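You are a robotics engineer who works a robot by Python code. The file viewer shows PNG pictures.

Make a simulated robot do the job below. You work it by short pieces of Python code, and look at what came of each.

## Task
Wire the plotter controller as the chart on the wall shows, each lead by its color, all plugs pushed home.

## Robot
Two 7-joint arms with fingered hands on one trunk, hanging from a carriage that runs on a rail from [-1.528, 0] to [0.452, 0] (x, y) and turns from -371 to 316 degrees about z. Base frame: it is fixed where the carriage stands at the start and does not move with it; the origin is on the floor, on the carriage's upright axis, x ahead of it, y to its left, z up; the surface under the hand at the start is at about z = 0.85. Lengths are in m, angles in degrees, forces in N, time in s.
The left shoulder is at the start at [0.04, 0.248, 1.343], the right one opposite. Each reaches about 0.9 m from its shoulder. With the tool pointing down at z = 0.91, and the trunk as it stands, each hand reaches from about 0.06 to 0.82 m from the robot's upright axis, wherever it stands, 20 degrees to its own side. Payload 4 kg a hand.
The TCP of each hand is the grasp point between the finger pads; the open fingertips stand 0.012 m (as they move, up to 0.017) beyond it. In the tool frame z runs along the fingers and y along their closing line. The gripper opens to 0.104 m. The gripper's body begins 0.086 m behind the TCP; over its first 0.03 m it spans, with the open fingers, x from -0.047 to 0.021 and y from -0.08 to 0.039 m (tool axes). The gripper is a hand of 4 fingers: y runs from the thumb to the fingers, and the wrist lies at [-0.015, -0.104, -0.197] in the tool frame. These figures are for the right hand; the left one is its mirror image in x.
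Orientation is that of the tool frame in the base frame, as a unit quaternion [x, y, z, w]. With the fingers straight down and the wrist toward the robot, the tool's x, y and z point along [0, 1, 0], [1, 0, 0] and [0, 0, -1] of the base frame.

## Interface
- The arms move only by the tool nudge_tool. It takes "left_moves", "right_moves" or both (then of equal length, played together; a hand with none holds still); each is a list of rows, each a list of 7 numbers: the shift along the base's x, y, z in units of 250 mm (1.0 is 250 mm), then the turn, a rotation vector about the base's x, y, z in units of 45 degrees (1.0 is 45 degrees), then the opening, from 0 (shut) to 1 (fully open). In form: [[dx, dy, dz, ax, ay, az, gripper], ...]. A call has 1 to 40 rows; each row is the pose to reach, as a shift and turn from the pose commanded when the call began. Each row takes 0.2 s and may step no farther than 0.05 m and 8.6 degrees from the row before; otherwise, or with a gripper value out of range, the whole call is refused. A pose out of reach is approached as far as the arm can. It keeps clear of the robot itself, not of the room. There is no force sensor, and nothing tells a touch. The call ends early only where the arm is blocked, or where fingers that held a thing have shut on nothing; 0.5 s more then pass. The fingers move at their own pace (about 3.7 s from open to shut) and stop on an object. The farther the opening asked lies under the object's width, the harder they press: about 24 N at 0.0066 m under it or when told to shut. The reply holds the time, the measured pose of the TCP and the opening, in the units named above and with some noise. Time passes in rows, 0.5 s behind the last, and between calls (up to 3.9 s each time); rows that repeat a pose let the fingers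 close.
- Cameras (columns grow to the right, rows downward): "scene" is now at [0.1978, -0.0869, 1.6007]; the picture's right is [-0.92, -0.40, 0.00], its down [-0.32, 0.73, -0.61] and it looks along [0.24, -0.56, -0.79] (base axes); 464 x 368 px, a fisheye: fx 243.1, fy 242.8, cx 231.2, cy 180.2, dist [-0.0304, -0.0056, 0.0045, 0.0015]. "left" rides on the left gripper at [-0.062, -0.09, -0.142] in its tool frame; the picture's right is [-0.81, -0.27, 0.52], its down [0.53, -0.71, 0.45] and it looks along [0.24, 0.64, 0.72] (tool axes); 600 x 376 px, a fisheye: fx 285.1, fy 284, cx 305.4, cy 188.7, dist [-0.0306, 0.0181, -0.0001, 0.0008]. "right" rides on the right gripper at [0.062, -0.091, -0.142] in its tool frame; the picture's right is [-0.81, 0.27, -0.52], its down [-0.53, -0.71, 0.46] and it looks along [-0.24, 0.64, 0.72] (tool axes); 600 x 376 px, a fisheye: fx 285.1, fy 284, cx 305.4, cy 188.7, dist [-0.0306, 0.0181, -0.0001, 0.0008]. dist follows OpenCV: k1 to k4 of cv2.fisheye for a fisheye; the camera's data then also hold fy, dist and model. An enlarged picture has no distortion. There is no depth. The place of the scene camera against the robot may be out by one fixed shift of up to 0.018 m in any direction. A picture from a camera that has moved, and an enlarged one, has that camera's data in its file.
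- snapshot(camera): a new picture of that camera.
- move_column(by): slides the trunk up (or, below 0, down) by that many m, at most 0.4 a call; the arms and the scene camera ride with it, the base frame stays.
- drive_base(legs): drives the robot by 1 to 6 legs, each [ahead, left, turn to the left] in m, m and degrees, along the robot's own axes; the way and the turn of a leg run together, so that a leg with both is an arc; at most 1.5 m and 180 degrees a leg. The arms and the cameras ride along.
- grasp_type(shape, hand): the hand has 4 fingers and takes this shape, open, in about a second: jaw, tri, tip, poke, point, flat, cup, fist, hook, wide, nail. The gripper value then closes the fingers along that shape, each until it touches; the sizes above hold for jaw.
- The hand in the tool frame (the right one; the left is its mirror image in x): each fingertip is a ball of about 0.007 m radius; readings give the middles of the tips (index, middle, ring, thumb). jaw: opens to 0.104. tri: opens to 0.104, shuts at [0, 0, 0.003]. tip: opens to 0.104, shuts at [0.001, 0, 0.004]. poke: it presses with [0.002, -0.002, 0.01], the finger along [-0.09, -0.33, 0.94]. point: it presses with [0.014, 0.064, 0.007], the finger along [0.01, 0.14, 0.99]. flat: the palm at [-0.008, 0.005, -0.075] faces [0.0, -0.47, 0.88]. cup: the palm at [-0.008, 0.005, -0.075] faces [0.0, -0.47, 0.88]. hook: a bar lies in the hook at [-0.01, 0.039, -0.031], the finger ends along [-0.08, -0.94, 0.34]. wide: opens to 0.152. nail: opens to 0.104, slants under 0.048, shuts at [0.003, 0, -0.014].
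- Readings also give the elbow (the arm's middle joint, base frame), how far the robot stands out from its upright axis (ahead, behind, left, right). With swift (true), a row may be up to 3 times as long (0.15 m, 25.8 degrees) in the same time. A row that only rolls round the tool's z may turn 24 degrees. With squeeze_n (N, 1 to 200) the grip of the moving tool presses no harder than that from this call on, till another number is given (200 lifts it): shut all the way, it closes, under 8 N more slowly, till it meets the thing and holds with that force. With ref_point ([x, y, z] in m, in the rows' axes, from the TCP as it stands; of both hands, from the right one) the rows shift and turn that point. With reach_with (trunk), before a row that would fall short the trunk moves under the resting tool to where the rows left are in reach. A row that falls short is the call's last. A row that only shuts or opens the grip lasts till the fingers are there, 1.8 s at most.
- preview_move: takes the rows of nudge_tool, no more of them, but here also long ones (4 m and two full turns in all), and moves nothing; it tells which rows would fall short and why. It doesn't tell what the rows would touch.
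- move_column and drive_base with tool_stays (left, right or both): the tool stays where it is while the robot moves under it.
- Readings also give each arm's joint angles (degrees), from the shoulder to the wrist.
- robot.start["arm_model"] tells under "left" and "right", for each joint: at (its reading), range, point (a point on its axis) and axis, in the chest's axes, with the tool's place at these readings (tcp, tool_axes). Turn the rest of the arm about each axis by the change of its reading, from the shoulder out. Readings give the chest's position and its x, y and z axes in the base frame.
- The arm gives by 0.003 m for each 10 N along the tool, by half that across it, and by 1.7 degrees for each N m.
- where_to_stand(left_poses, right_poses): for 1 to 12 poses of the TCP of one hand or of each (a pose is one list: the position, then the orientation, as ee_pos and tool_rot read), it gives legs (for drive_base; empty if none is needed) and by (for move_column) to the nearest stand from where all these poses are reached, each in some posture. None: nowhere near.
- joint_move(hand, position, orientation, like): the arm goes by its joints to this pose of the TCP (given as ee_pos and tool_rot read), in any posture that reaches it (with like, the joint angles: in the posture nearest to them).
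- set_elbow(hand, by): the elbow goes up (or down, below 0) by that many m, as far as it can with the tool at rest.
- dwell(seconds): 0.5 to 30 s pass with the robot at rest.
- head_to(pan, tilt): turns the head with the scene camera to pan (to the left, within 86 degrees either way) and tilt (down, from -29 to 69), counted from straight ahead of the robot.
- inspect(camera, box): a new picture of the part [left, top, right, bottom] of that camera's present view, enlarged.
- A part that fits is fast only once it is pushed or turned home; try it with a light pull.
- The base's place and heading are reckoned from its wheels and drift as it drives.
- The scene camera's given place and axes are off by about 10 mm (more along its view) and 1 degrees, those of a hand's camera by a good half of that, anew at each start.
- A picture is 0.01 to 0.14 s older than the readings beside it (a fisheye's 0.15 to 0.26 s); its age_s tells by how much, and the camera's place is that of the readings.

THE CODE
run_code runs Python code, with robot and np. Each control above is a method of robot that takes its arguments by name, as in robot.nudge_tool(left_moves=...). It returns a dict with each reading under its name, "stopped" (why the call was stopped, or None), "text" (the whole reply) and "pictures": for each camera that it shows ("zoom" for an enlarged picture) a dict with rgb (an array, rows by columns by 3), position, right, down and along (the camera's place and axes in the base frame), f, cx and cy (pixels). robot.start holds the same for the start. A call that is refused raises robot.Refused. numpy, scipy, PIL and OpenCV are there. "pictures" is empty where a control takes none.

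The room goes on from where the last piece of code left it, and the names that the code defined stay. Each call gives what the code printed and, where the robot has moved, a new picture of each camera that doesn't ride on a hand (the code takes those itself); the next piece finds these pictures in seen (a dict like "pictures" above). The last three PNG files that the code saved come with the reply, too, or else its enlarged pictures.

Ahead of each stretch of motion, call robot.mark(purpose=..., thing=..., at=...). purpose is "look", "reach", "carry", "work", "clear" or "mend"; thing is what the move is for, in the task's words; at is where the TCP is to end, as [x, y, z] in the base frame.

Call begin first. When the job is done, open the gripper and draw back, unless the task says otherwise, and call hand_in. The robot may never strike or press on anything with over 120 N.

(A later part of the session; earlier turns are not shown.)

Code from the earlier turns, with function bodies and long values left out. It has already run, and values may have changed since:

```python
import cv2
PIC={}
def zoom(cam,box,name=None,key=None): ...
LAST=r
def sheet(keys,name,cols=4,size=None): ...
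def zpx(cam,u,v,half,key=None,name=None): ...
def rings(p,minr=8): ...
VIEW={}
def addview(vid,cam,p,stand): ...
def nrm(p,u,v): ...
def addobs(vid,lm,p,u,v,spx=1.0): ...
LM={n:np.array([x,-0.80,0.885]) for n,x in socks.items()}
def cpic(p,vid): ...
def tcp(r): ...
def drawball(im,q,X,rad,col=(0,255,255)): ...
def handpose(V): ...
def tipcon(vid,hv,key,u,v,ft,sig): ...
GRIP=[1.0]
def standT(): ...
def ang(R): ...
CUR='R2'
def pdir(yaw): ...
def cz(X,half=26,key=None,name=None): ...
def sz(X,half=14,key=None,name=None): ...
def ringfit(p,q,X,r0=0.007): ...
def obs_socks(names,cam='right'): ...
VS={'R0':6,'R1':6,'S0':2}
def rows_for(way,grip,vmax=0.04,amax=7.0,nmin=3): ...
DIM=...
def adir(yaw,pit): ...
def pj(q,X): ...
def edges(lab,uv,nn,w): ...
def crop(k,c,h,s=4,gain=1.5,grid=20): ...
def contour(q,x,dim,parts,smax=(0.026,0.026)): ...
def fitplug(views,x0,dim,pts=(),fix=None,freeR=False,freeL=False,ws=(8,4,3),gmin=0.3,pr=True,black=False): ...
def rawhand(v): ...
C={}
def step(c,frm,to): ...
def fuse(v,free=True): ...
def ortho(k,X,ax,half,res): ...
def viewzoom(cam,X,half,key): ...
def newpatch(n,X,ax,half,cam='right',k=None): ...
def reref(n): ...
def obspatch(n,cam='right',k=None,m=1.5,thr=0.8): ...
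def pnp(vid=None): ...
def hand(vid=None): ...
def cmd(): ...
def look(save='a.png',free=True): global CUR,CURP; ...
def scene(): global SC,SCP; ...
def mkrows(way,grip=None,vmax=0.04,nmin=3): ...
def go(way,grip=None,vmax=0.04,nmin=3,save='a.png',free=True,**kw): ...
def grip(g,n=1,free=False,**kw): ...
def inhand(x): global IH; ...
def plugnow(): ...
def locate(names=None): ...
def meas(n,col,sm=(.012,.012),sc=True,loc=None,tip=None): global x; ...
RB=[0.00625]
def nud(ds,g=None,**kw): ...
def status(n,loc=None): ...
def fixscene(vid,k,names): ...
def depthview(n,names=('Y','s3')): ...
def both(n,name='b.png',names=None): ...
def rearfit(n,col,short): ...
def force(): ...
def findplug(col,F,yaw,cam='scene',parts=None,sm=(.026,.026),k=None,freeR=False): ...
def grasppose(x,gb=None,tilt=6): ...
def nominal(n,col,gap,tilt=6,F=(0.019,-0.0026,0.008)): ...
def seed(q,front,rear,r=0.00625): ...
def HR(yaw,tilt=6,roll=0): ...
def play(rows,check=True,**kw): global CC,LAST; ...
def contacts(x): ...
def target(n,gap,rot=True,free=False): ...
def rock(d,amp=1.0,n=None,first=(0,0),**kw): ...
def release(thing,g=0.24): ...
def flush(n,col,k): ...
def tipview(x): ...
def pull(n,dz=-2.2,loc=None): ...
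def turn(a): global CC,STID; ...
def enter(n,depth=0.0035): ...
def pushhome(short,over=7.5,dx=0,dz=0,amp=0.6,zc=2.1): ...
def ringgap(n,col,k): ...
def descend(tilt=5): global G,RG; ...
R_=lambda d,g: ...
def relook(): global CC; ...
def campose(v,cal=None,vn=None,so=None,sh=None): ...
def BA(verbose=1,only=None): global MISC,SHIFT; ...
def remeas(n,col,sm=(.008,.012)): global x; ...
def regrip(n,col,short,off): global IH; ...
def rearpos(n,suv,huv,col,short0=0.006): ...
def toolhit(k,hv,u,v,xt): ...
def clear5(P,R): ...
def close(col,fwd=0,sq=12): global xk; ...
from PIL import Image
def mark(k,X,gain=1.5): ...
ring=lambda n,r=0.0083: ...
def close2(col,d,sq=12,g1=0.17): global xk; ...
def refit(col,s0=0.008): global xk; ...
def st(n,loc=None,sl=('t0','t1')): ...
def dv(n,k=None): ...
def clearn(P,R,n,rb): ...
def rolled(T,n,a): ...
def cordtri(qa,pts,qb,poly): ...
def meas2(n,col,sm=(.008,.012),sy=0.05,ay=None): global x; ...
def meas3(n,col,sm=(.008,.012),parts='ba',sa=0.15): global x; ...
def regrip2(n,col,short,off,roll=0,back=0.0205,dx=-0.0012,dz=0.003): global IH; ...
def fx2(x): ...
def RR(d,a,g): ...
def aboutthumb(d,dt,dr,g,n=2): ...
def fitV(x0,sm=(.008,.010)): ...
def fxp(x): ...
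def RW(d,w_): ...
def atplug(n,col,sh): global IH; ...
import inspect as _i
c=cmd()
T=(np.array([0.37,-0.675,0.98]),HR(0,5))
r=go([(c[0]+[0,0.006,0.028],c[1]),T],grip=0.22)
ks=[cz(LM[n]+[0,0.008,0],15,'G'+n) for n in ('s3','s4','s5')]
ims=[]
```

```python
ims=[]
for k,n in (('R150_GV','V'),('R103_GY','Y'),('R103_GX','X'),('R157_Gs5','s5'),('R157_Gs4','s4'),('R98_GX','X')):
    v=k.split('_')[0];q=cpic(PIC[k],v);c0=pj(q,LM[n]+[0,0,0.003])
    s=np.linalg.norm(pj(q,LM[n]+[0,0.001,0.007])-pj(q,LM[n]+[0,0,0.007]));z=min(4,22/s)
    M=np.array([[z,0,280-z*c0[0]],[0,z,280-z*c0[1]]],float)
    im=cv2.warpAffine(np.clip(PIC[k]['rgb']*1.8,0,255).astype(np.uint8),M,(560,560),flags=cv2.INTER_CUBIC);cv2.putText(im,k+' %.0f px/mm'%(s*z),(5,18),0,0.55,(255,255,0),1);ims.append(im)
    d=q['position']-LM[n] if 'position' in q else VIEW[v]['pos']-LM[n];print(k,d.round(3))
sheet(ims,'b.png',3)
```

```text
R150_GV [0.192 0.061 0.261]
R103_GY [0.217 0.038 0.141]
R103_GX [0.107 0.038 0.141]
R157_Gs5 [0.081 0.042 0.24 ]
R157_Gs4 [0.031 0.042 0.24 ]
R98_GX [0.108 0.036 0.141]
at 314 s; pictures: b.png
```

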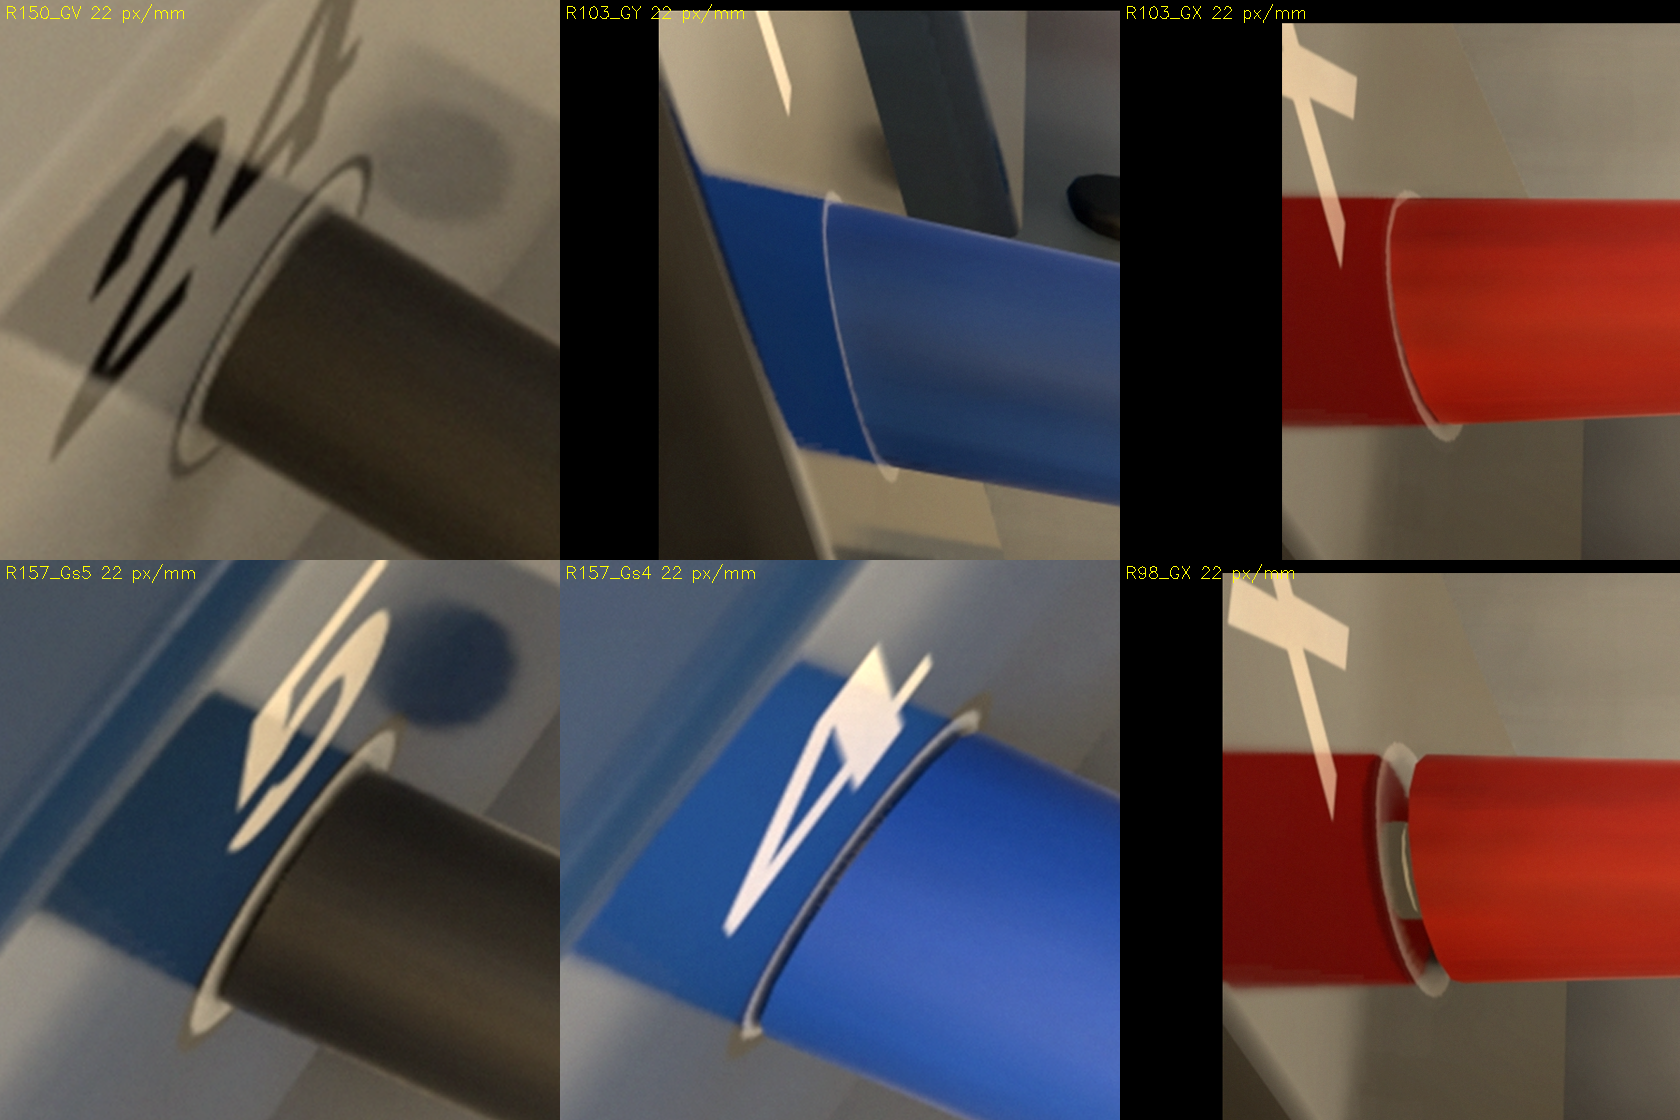

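```python
def rect(k,n,S=22,gain=1.8):
    "the view resampled on the plane through the plug's axis that faces the camera"
    v=k.split('_')[0];q=cpic(PIC[k],v);d=VIEW[v]['pos']-LM[n];e=np.cross([0,1,0],d);e/=np.linalg.norm(e)
    src=np.float32([pj(q,LM[n]+np.array([0,a,0])/1000+e*b/1000) for a,b in ((-7,-11),(33,-11),(33,11),(-7,11))])
    dst=np.float32([[0,0],[40*S,0],[40*S,22*S],[0,22*S]])
    im=cv2.warpPerspective(np.clip(PIC[k]['rgb']*gain,0,255).astype(np.uint8),cv2.getPerspectiveTransform(src,dst),(40*S,22*S),flags=cv2.INTER_CUBIC)
    cv2.putText(im,k,(400,18),0,0.55,(255,255,0),1);return im
ks=[cz(LM[n]+[0,0.013,0],h,'L'+n) for n,h in (('s3',24),('s4',22),('s5',18))]
sheet([rect('R157_Ls3','s3'),rect('R157_Ls4','s4'),rect('R157_Ls5','s5'),rect('R150_GV','V'),rect('R103_GX','X'),rect('R98_GX','X')],'b.png',2)
```

```text
at 314 s; pictures: b.png
```

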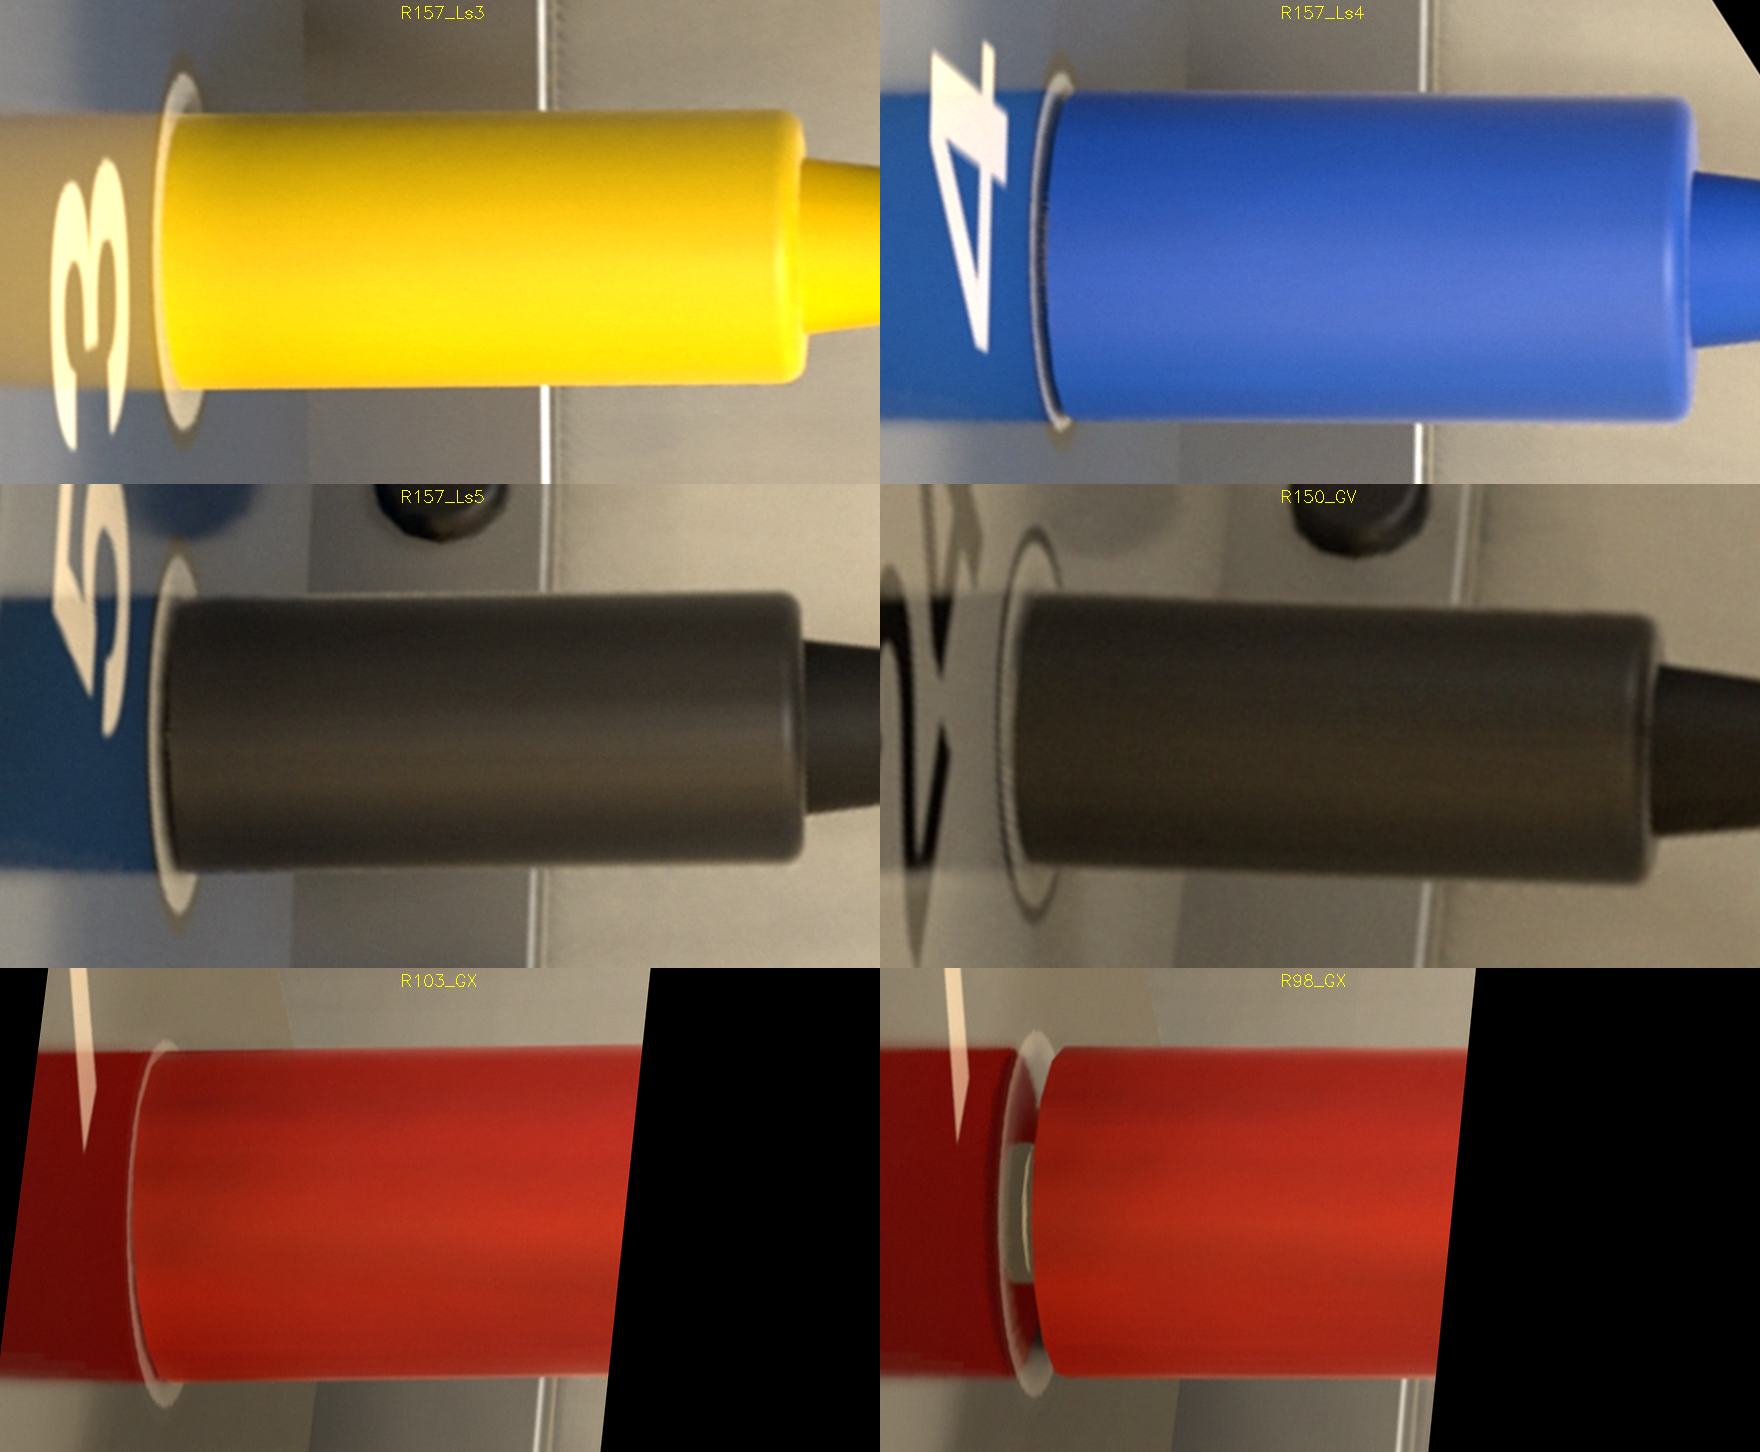

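```python
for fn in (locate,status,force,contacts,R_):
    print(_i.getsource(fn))
T4=rolled((LM['s4']+np.array([-0.001,0.0005+0.0203,0.003]),HR(-3,6)),'s4',7)
print(T4[0],ang(T4[1]))
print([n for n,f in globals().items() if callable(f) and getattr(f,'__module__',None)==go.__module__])
for v in ('R78','R79','R80','R81','R82','R83','R84'):
    if v in C: print(v,C[v][0].round(4),ang(C[v][1]))
```

```text
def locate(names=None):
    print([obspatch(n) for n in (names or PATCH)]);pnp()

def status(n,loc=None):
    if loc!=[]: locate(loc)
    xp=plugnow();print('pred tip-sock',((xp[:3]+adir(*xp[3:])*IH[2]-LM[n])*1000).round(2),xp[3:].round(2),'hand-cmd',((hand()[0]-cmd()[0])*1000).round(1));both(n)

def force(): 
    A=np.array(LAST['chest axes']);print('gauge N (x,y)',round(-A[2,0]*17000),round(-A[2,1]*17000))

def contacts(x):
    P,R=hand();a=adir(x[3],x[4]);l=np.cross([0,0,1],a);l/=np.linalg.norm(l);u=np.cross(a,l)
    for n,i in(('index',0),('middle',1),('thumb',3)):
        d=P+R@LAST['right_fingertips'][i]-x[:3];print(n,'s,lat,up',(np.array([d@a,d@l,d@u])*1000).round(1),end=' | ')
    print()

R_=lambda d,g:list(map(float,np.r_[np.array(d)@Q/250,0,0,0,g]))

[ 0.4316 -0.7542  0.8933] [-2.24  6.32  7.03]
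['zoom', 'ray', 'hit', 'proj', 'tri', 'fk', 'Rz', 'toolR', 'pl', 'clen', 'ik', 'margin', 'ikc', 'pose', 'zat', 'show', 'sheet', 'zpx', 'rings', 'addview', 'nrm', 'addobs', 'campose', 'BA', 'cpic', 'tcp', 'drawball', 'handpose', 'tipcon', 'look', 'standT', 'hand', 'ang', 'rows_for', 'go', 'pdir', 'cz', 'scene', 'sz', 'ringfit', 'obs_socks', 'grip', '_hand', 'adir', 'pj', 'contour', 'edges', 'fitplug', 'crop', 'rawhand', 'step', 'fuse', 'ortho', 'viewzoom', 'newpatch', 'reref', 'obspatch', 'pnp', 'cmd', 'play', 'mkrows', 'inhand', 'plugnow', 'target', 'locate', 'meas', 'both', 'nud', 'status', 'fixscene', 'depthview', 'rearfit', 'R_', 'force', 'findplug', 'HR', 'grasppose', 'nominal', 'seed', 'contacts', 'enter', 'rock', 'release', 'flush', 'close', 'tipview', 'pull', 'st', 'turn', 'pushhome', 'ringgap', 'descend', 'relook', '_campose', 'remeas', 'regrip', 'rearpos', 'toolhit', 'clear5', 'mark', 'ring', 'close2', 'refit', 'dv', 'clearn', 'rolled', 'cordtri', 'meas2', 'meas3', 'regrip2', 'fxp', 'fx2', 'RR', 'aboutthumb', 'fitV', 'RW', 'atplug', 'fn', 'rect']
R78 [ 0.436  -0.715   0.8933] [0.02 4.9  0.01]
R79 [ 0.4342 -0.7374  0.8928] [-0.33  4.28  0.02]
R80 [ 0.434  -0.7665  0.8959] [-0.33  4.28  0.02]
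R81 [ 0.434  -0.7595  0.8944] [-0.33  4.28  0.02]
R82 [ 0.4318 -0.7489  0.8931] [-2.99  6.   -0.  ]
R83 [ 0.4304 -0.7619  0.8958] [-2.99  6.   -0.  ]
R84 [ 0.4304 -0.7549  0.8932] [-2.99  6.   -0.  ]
at 314 s; pictures: none, as the robot has not moved
```

```python
print(clear5(*T4), clear5(LM['s4']+np.array([-0.001,0.0208,0.003]),HR(-3,6)))
off=np.array([-0.0009,-0.0009,0.0002])
P=T4[0]-off
robot.mark(purpose='reach',thing='blue plug in socket 4',at=P.tolist())
r=go([(P+[0,0.008,0.032],T4[1]),(P+[0,0.002,0.012],T4[1]),(P,T4[1])],grip=0.22,vmax=0.03)
print(r['stopped'])
RB[0]=0.00752
atplug('s4','b',0.0005)
```

```text
{'idip': np.float64(10.7), 'ipim': np.float64(23.1), 'mdmp': np.float64(7.4), 'mpmm': np.float64(24.4), 'rprp': np.float64(36.8)} {'idip': np.float64(7.6), 'ipim': np.float64(17.3), 'mdmp': np.float64(5.0), 'mpmm': np.float64(18.6), 'rprp': np.float64(32.5)}
t 316.2 stop None w 0.0232 [[0.0087, 0.0176, 0.0038], [-0.0079, 0.0176, 0.0037], [-0.0256, -0.0073, -0.0563], [0.0006, -0.0197, 0.0031]] q [33.5, 75.5, -49.3, 80.3, -123.3, 111.7, -23.6]
R158 cmd [ 0.4325 -0.7533  0.8931] [-2.24  6.32  7.03] pic-cmd [ 0.7 -0.8  0.5] read-cmd [-2.  -2.   0.1] dang [-0.04  0.23  0.18]
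None
[None, None, ('t2', 0.98, [0.3, 0.5, 0.0]), ('t3', 0.96, [0.7, 0.6, 0.0]), ('t4', 0.98, [1.1, 0.5, 0.0]), ('t5', 0.98, [1.4, 0.5, 0.0]), ('u0', 0.11), ('u1', 0.15)]
pnp R158 [-0.01  0.04 -0.01] [ 0.08 -0.65  0.84] chi2 1.8 n 4
index s,lat,up [-11.8 -18.3   3.4] | middle s,lat,up [-28.2 -17.7   1.6] | thumb s,lat,up [-17.9  19.   -1.5] | 
[('t0', 0.97, [-0.0, -0.3, 0.0]), ('t1', 0.52), ('t2', 0.15), ('t3', 0.15), ('t4', 0.26), ('t5', 0.4), ('u0', 0.09), ('u1', 0.15)]
pred tip-sock [  0.  -29.3   0. ] [-0.  0.] hand-cmd [-0.3 -1.3  1.1]
pnp S158 [ 0.01 -0.    0.  ] [ 0.    0.01 -0.01] chi2 0.0 n 1
gauge N (x,y) 0 0
at 316 s; pictures: scene, a.png, b.png
```

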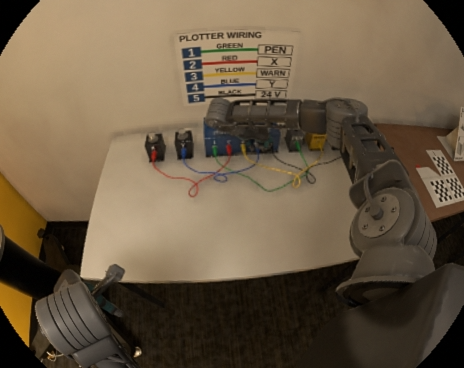

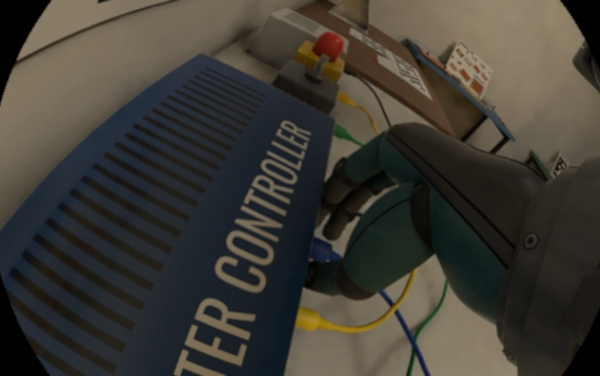

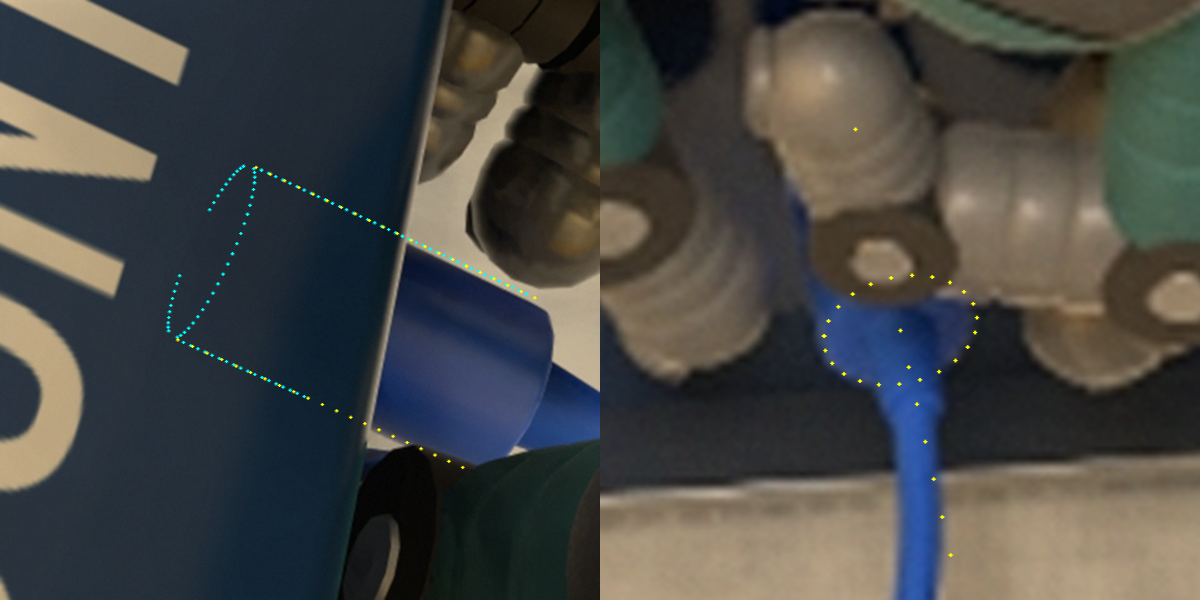

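```python
c=cmd()
robot.mark(purpose='work',thing='blue plug in socket 4',at=(c[0]+[0,-0.002,-0.0007]).tolist())
Q,_=standT();d=(0.2,0.3,-0.7)
play([R_(d,0.2),R_(d,0.0)],False,squeeze_n=200);look(None,False);force()
C40=cmd()
rock((0,-10,2.9),amp=0.5,n=6)
st('s4',None,('t0',));contacts(np.r_[LM['s4'],0,0])
```

```text
t 318.0 stop None w 0.0093 [[0.0088, 0.0098, 0.0033], [-0.0076, 0.0103, 0.0046], [-0.0256, -0.0065, -0.061], [-0.0004, -0.0144, 0.0029]] q [33.3, 75.6, -49.3, 80.5, -123.2, 111.6, -23.3]
R159 cmd [ 0.4327 -0.753   0.8924] [-2.24  6.32  7.03] pic-cmd [-1.3  0.  -1.1] read-cmd [-1.5 -0.2 -0.9] dang [0.02 0.21 0.16]
gauge N (x,y) -5 3
t 319.7 stop None w 0.0088 [[0.0069, 0.011, 0.0047], [-0.013, 0.0085, 0.0038], [-0.0248, -0.004, -0.066], [-0.0034, -0.0115, 0.0025]] q [34.2, 74.8, -49.3, 78.4, -123.8, 111.5, -24.9]
R160 cmd [ 0.4327 -0.763   0.8953] [-2.24  6.32  7.03] pic-cmd [ 0.9  4.  -4.2] read-cmd [-1.9  5.3 -4.4] dang [-0.12 -0.19 -0.12]
[None, None, ('t2', 0.97, [0.4, -0.6, -0.0]), ('t3', 0.97, [0.3, -0.7, -0.0]), ('t4', 0.98, [0.2, -0.9, -0.0]), ('t5', 0.98, [0.1, -0.9, -0.0]), ('u0', 0.11), ('u1', 0.1)]
pnp R160 [ 0.01 -0.   -0.2 ] [-0.62  0.49 -0.28] chi2 2.1 n 4
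[('t0', 0.97, [0.2, -1.4, -0.0])]
pred tip-sock [ -0.58 -32.09  -3.73] [-0.27 -0.31] hand-cmd [-0.9  5.6 -4.6]
pnp S160 [ 0.05  0.01 -0.01] [-0.01  0.04 -0.05] chi2 0.2 n 1
gauge N (x,y) -3 34
index s,lat,up [-10.9 -12.2  -2.1] | middle s,lat,up [-30.6  -8.8  -3.6] | thumb s,lat,up [-20.   10.8  -3.7] |
at 320 s; pictures: scene, b.png
```

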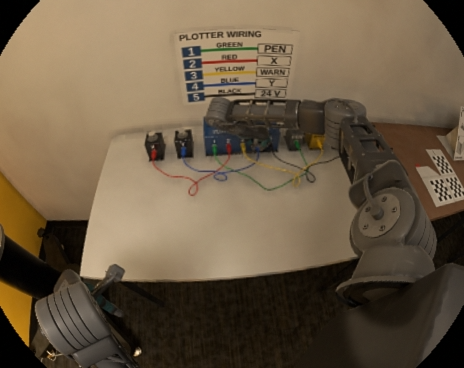

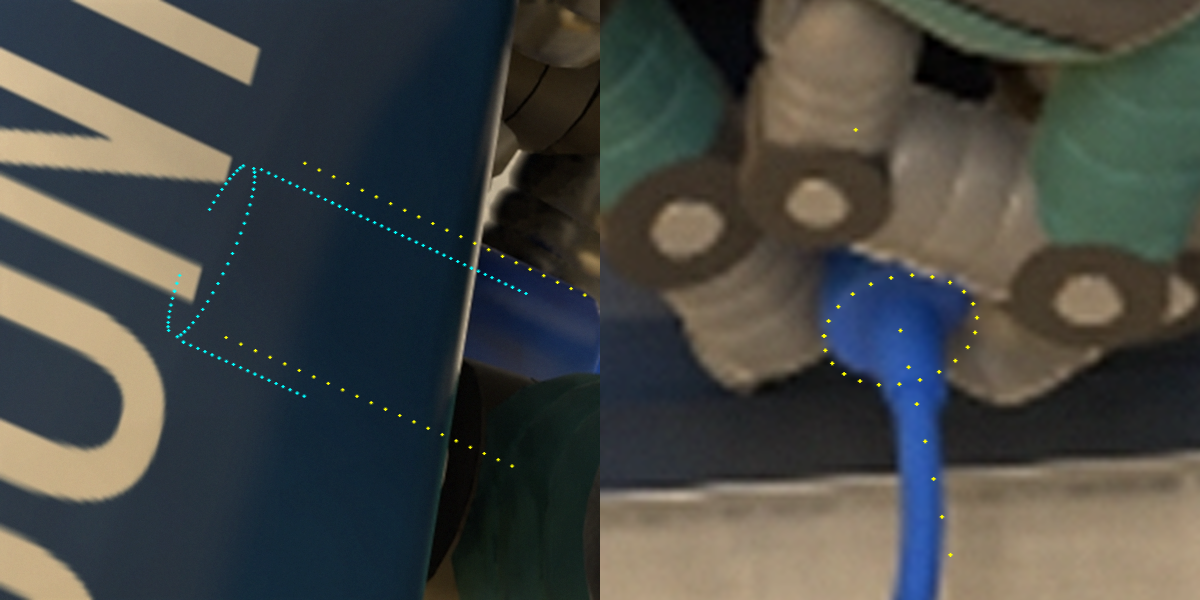

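```python
nud([(0,5,-1.4),(0,9.5,-2.7)]);force()
st('s4',None,('t0',))
```

```text
t 320.6 stop None w 0.0066 [[0.0091, 0.0113, 0.0036], [-0.0126, 0.0073, 0.0037], [-0.0248, -0.004, -0.066], [-0.0021, -0.0116, 0.0024]] q [33.3, 75.5, -49.2, 80.2, -123.1, 111.3, -23.3]
R161 cmd [ 0.4327 -0.7535  0.8926] [-2.24  6.32  7.03] pic-cmd [ 0.8 -0.3 -0.8] read-cmd [-1.2 -1.5 -1.7] dang [-0.22  0.34 -0.23]
gauge N (x,y) 0 3
[None, None, ('t2', 0.97, [0.2, 1.4, 0.0]), ('t3', 0.97, [0.2, 1.4, 0.0]), ('t4', 0.98, [0.1, 1.4, 0.0]), ('t5', 0.99, [-0.0, 1.4, 0.0]), ('u0', 0.11), ('u1', 0.21)]
pnp R161 [-0.02 -0.06  0.01] [-0.29 -1.36  0.01] chi2 0.8 n 4
[('t0', 0.96, [-0.4, 0.7, 0.0])]
pred tip-sock [  0.09 -30.51  -2.73] [-0.15  0.25] hand-cmd [-0.4 -2.3 -1.4]
pnp S161 [-0.03 -0.02  0.02] [ 0.03 -0.02  0.02] chi2 0.1 n 1
gauge N (x,y) 0 3
at 321 s; pictures: scene, b.png
```

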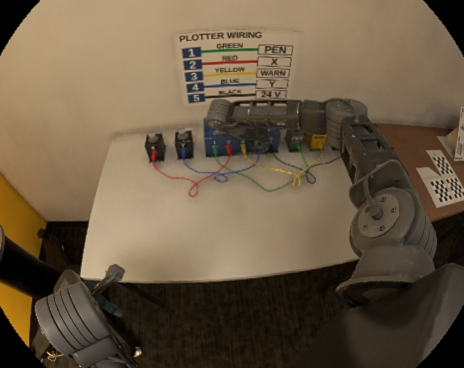

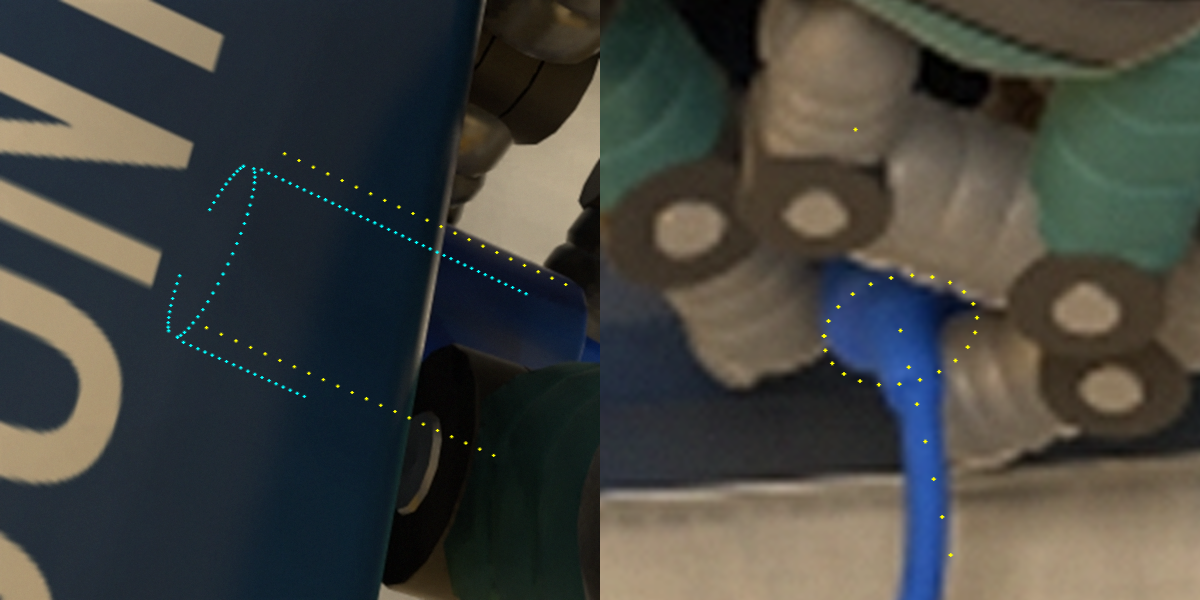

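```python
a=dv('s4')
nud([(0,2.4,-0.7)]);force()
b=dv('s4')
sheet([dv('s4','S158_z'),a,b],'b.png',3)
```

```text
t 322.2 stop None w 0.0018 [[0.0148, 0.0093, 0.0036], [-0.0089, 0.0038, 0.0047], [-0.0248, -0.004, -0.066], [0.003, -0.0119, 0.0031]] q [33.0, 75.8, -49.2, 80.7, -122.5, 111.4, -22.7]
R162 cmd [ 0.4327 -0.7511  0.8919] [-2.24  6.32  7.03] pic-cmd [-1.9  1.8 -1.2] read-cmd [-2.8  2.8 -2.3] dang [-0.43  0.1  -0.1 ]
gauge N (x,y) -5 26
at 322 s; pictures: scene, b.png
```

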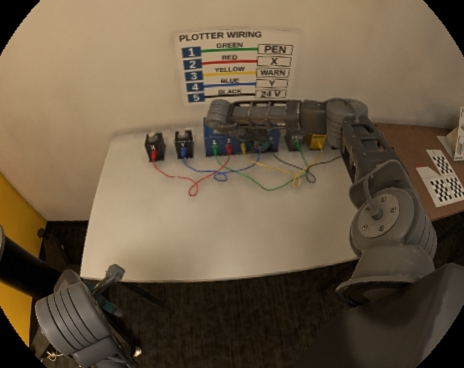

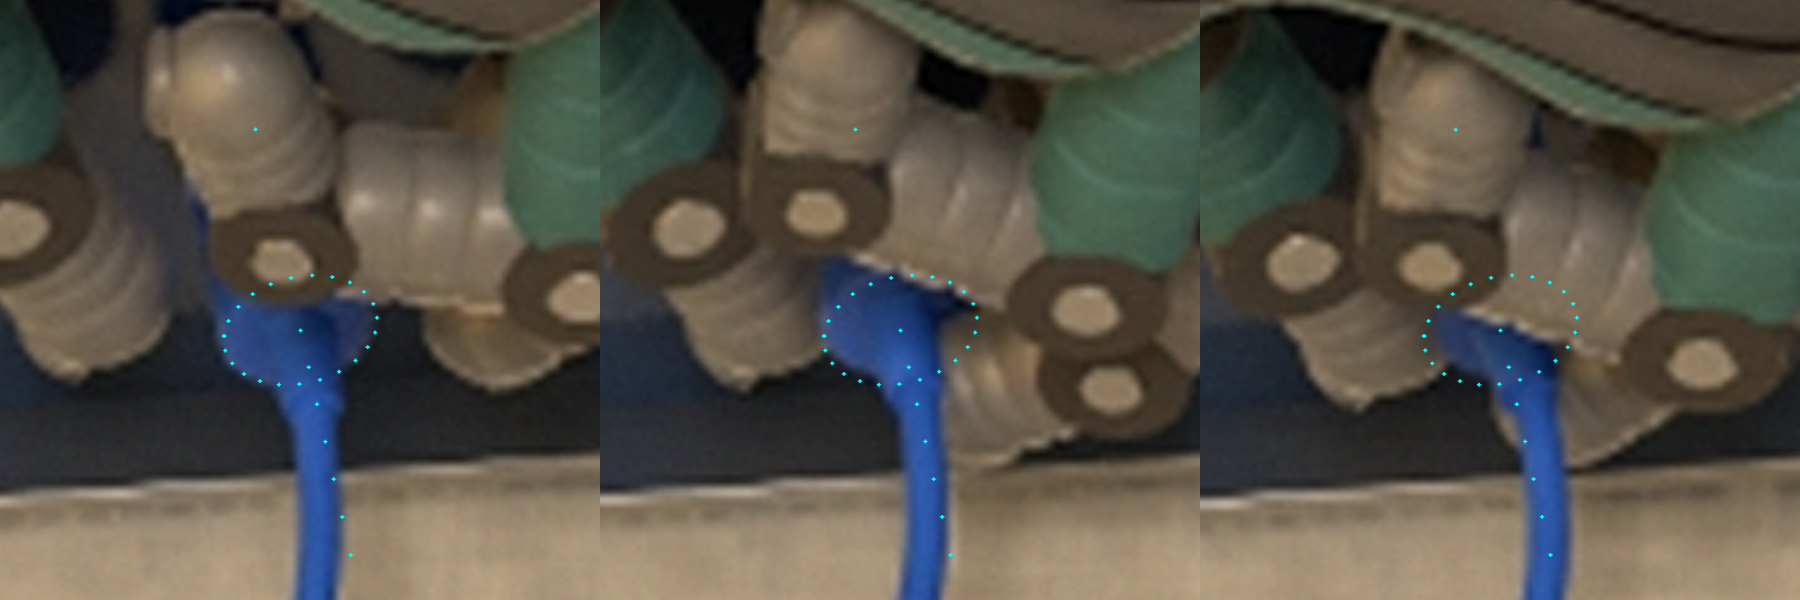

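```python
c=release('blue plug in socket 4',0.24);look(None,False);force()
sheet([dv('s4','S158_z'),dv('s4')],'b.png',2)
VS[CUR]=np.array([1.5,1.5,1.5,4,4,4]);locate();contacts(np.r_[LM['s4'],0,0])
```

```text
t 324.0 stop None w 0.0257 [[0.0072, 0.0187, 0.0041], [-0.0091, 0.0205, 0.0044], [-0.0249, -0.007, -0.0554], [-0.0007, -0.0214, 0.003]] q [33.1, 75.8, -49.2, 80.8, -122.8, 111.4, -22.8]
R163 cmd [ 0.4327 -0.7511  0.8919] [-2.24  6.32  7.03] pic-cmd [-1.9 -0.8  0.4] read-cmd [-0.8 -2.5 -1.3] dang [-0.21  0.29 -0.17]
gauge N (x,y) 0 2
[None, None, ('t2', 0.96, [-0.2, 0.0, 0.0]), ('t3', 0.96, [0.5, -0.0, -0.0]), ('t4', 0.97, [1.1, -0.2, -0.0]), ('t5', 0.97, [1.5, -0.2, -0.0]), ('u0', 0.11), ('u1', 0.09)]
pnp R163 [-0.    0.02 -0.11] [ 0.72 -0.3   1.46] chi2 1.9 n 4
index s,lat,up [-15.6 -19.4   1.8] | middle s,lat,up [-31.9 -20.5  -0.2] | thumb s,lat,up [-21.3  20.8  -2.8] |
at 324 s; pictures: scene, b.png
```

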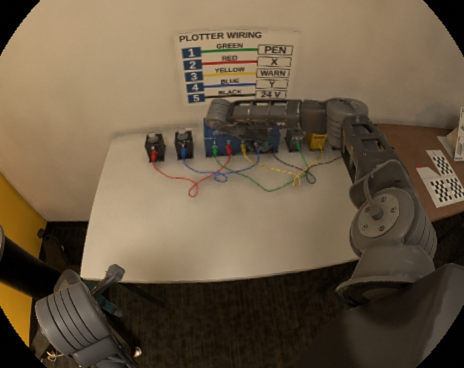

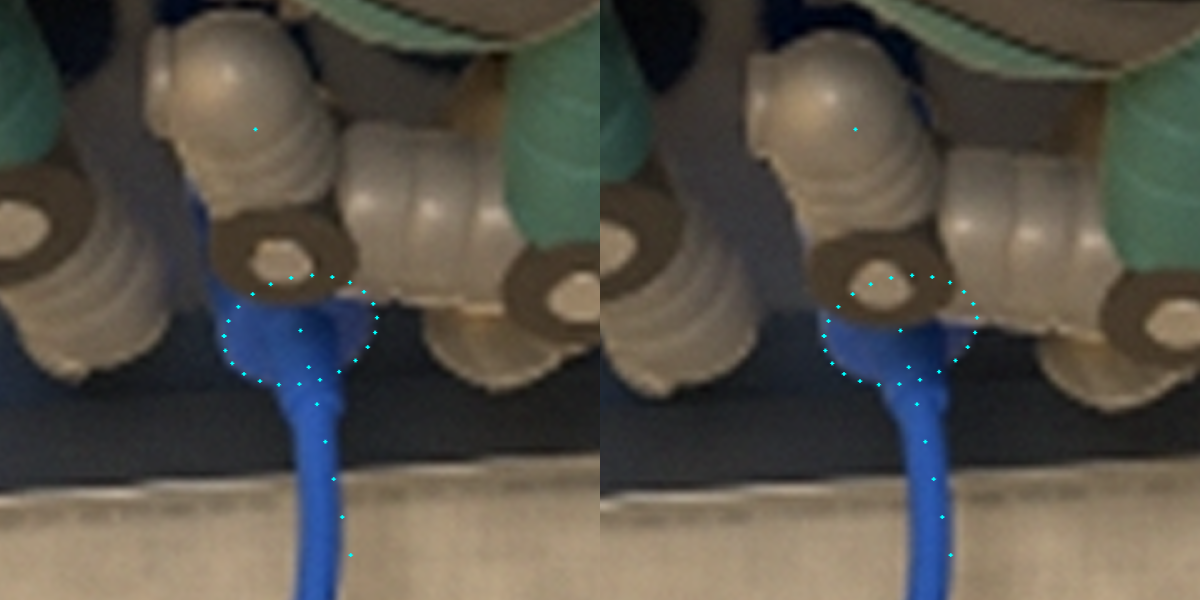

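```python
c=cmd()
T=(np.array([0.48,-0.645,1.04]),HR(0,5))
robot.mark(purpose='clear',thing='blue plug in socket 4',at=T[0].tolist())
way=[(c[0]+[0.001,0.006,0.028],c[1]),T]
rows=mkrows(way,0.24,0.04);n=len(rows)
for i,row in enumerate(rows):
    row[6]=0.24 if row[2]*0.25<0.045 else 1.0
print(np.round(rows,2))
r=play(rows);look('a.png',True);print(r['stopped'])
ks=[cz(LM[n]+[0,0.013,0],h,'L'+n) for n,h in (('s1',20),('s2',19),('s3',17),('s4',15),('s5',14),('PEN',12))]
sheet([rect(k,k.split('_L')[1]) for k in ks],'b.png',2)
```

```text
[[ 0.    0.    0.04  0.    0.    0.    0.24]
 [ 0.01  0.03  0.14  0.   -0.    0.    0.24]
 [ 0.03  0.09  0.25  0.   -0.02  0.01  1.  ]
 [ 0.07  0.17  0.34  0.01 -0.05  0.02  1.  ]
 [ 0.11  0.26  0.43  0.01 -0.09  0.04  1.  ]
 [ 0.15  0.34  0.52  0.02 -0.12  0.05  1.  ]
 [ 0.18  0.4   0.57  0.02 -0.15  0.06  1.  ]
 [ 0.19  0.42  0.59  0.03 -0.16  0.07  1.  ]]
Traceback (most recent call last):
  File "code236", line 9, in <module>
    r=play(rows);look('a.png',True);print(r['stopped'])
  File "code53", line 6, in play
    if 'every row is in reach' not in t: raise RuntimeError('PREVIEW '+t)
                                         ^^^^^^^^^^^^^^^^^^^^^^^^^^^^^^^^
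RuntimeError: PREVIEW right hand would fall short: row 6, 7, 8 (row 6: joint 3, 6 at its end (1 is at the shoulder); short by 0.031 m and 2.0 degrees; another posture of the arm reaches the last pose; with reach_with the robot looks for a place from which the rows are in reach)
right fingertips at the last pose, as now bent (base frame): [[0.46, -0.655, 1.037], [0.459, -0.638, 1.035], [0.487, -0.616, 1.094], [0.5, -0.647, 1.037]]
at 324 s; pictures: scene
```

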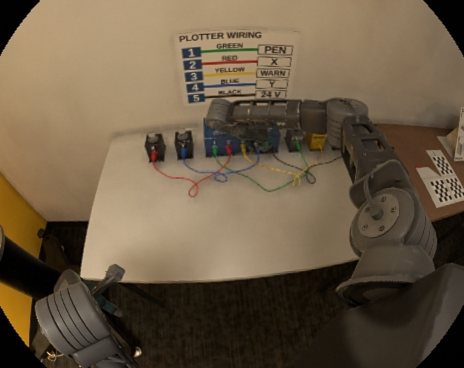

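```python
c=cmd();print(c[0],GRIP)
for p,yaw,roll in (((0.42,-0.65,1.02),10,0),((0.40,-0.65,1.02),10,0),((0.40,-0.65,1.02),5,0),((0.38,-0.65,1.02),0,0),((0.44,-0.66,1.02),15,0)):
    T=(np.array(p),HR(yaw,5,roll));rows=mkrows([(c[0]+[0.001,0.006,0.028],c[1]),T],0.24,0.04)
    print(p,yaw,robot.preview_move(right_moves=rows)['text'][:130].replace('\n',' '))
```

```text
[ 0.4327 -0.7511  0.8919] [0.24]
(0.42, -0.65, 1.02) 10 every row is in reach right fingertips at the last pose, as now bent (base frame): [[0.402, -0.663, 1.017], [0.398, -0.646, 1.015]
(0.4, -0.65, 1.02) 10 every row is in reach right fingertips at the last pose, as now bent (base frame): [[0.382, -0.663, 1.017], [0.378, -0.646, 1.015]
(0.4, -0.65, 1.02) 5 every row is in reach right fingertips at the last pose, as now bent (base frame): [[0.381, -0.661, 1.017], [0.379, -0.645, 1.015]
(0.38, -0.65, 1.02) 0 every row is in reach right fingertips at the last pose, as now bent (base frame): [[0.36, -0.66, 1.017], [0.359, -0.643, 1.015], 
(0.44, -0.66, 1.02) 15 every row is in reach right fingertips at the last pose, as now bent (base frame): [[0.423, -0.674, 1.017], [0.418, -0.658, 1.015]
at 324 s; pictures: scene
```

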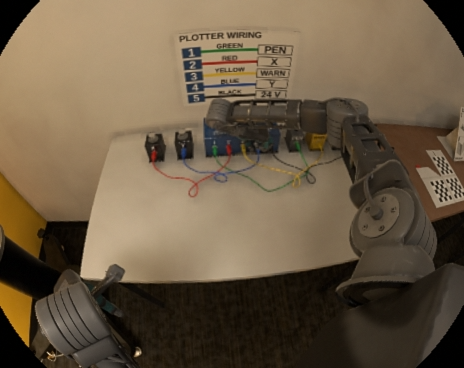

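```python
c=cmd()
T=(np.array([0.42,-0.65,1.02]),HR(10,5))
robot.mark(purpose='clear',thing='blue plug in socket 4',at=T[0].tolist())
rows=mkrows([(c[0]+[0.001,0.006,0.028],c[1]),T],0.24,0.04)
for row in rows: row[6]=0.24 if row[2]*0.25<0.045 else 1.0
r=play(rows);look('a.png',True);print(r['stopped'])
ks=[cz(LM[n]+[0,0.013,0],h,'L'+n) for n,h in (('s1',21),('s2',20),('s3',19),('s4',17),('s5',15),('PEN',13))]
sheet([rect(k,k.split('_L')[1]) for k in ks],'b.png',2)
```

```text
t 325.9 stop None w 0.0985 [[0.0089, 0.0588, 0.0035], [-0.0077, 0.0593, 0.0035], [-0.0249, -0.007, -0.0554], [-0.0001, -0.0593, 0.0018]] q [34.0, 105.3, -47.8, 118.8, -101.7, 106.0, -18.9]
R164 cmd [ 0.42 -0.65  1.02] [10.  5. -0.] pic-cmd [-0.2 -1.9  1. ] read-cmd [-1.1 -0.1  0.9] dang [ 0.05  0.08 -0.12]
None
at 326 s; pictures: scene, a.png, b.png
```

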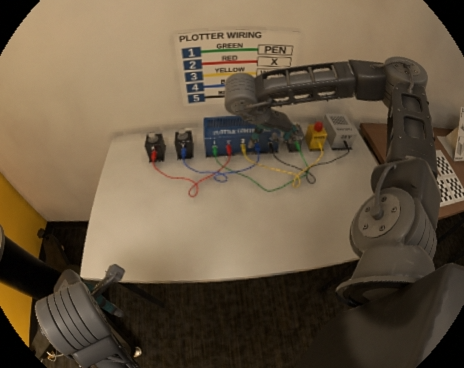

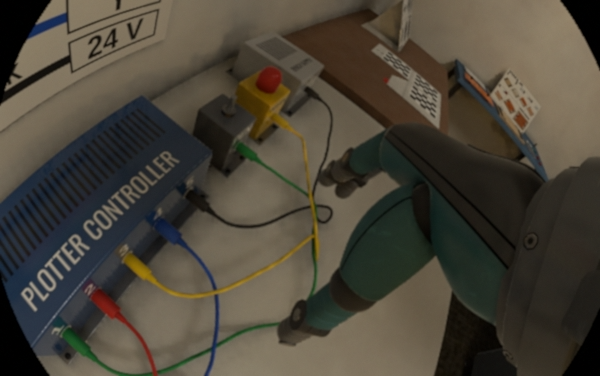

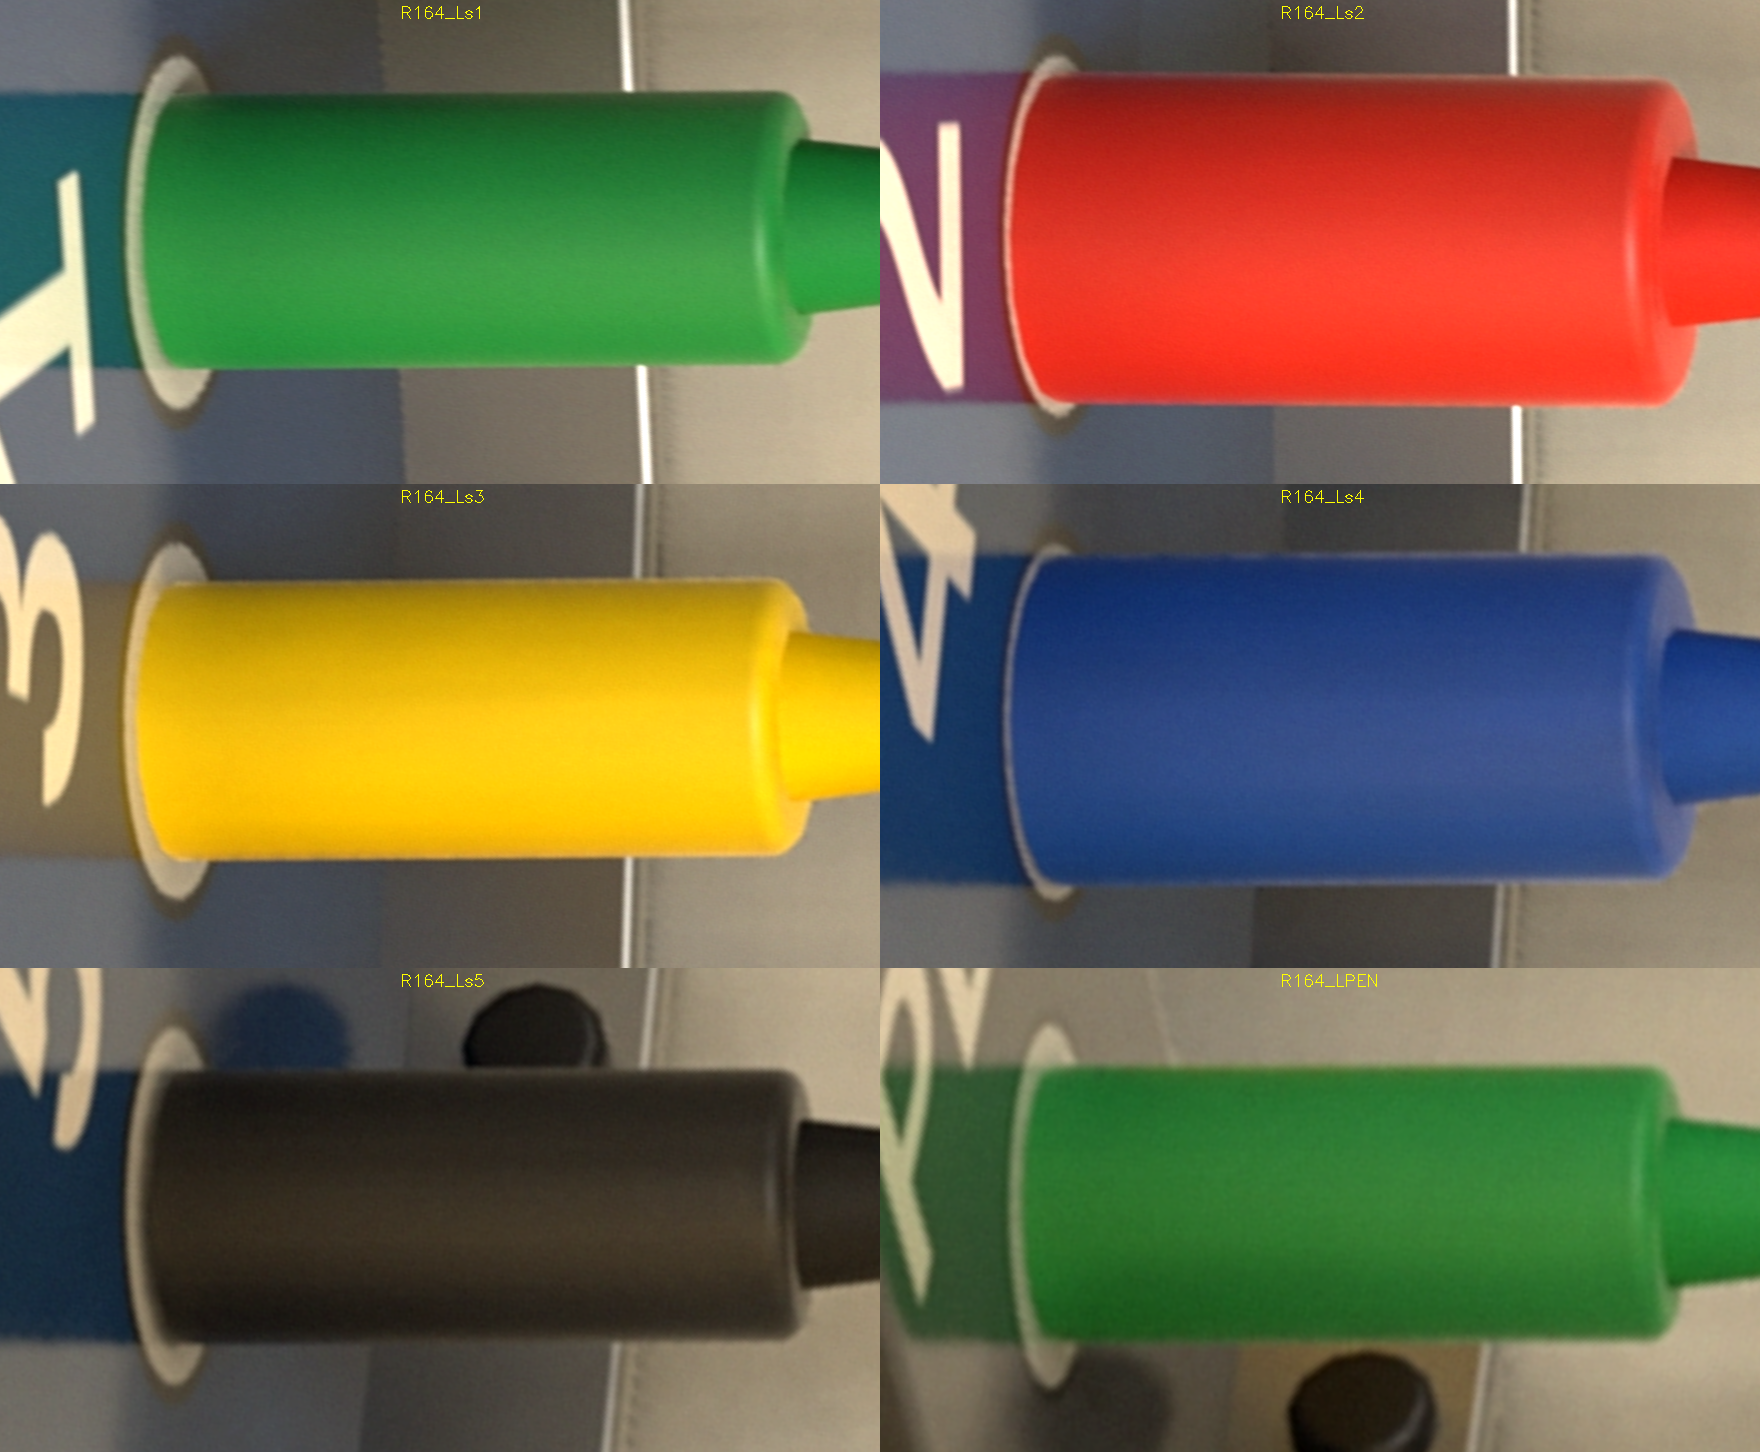

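```python
k1=sz((LM['X']+LM['Y'])/2+[0,0.02,0],25,'F1');k2=cz(LM['WARN']+[0,0.012,0],16,'FW');k3=cz(LM['V']+[0,0.012,0],14,'FV')
sheet([k1,k2,k3],'b.png',3,560)
z=robot.inspect(camera='scene',box=[130,20,370,210])['pictures']['zoom'];Image.fromarray(cv2.resize(z['rgb'],None,fx=2,fy=2,interpolation=cv2.INTER_CUBIC)).save('a.png')
print({k:LAST[k] for k in LAST if 'grip' in k or 'open' in k})
```

```text
{'left_grip_width': 0.1034, 'right_grip_width': 0.0985}
at 326 s; pictures: b.png, a.png
```

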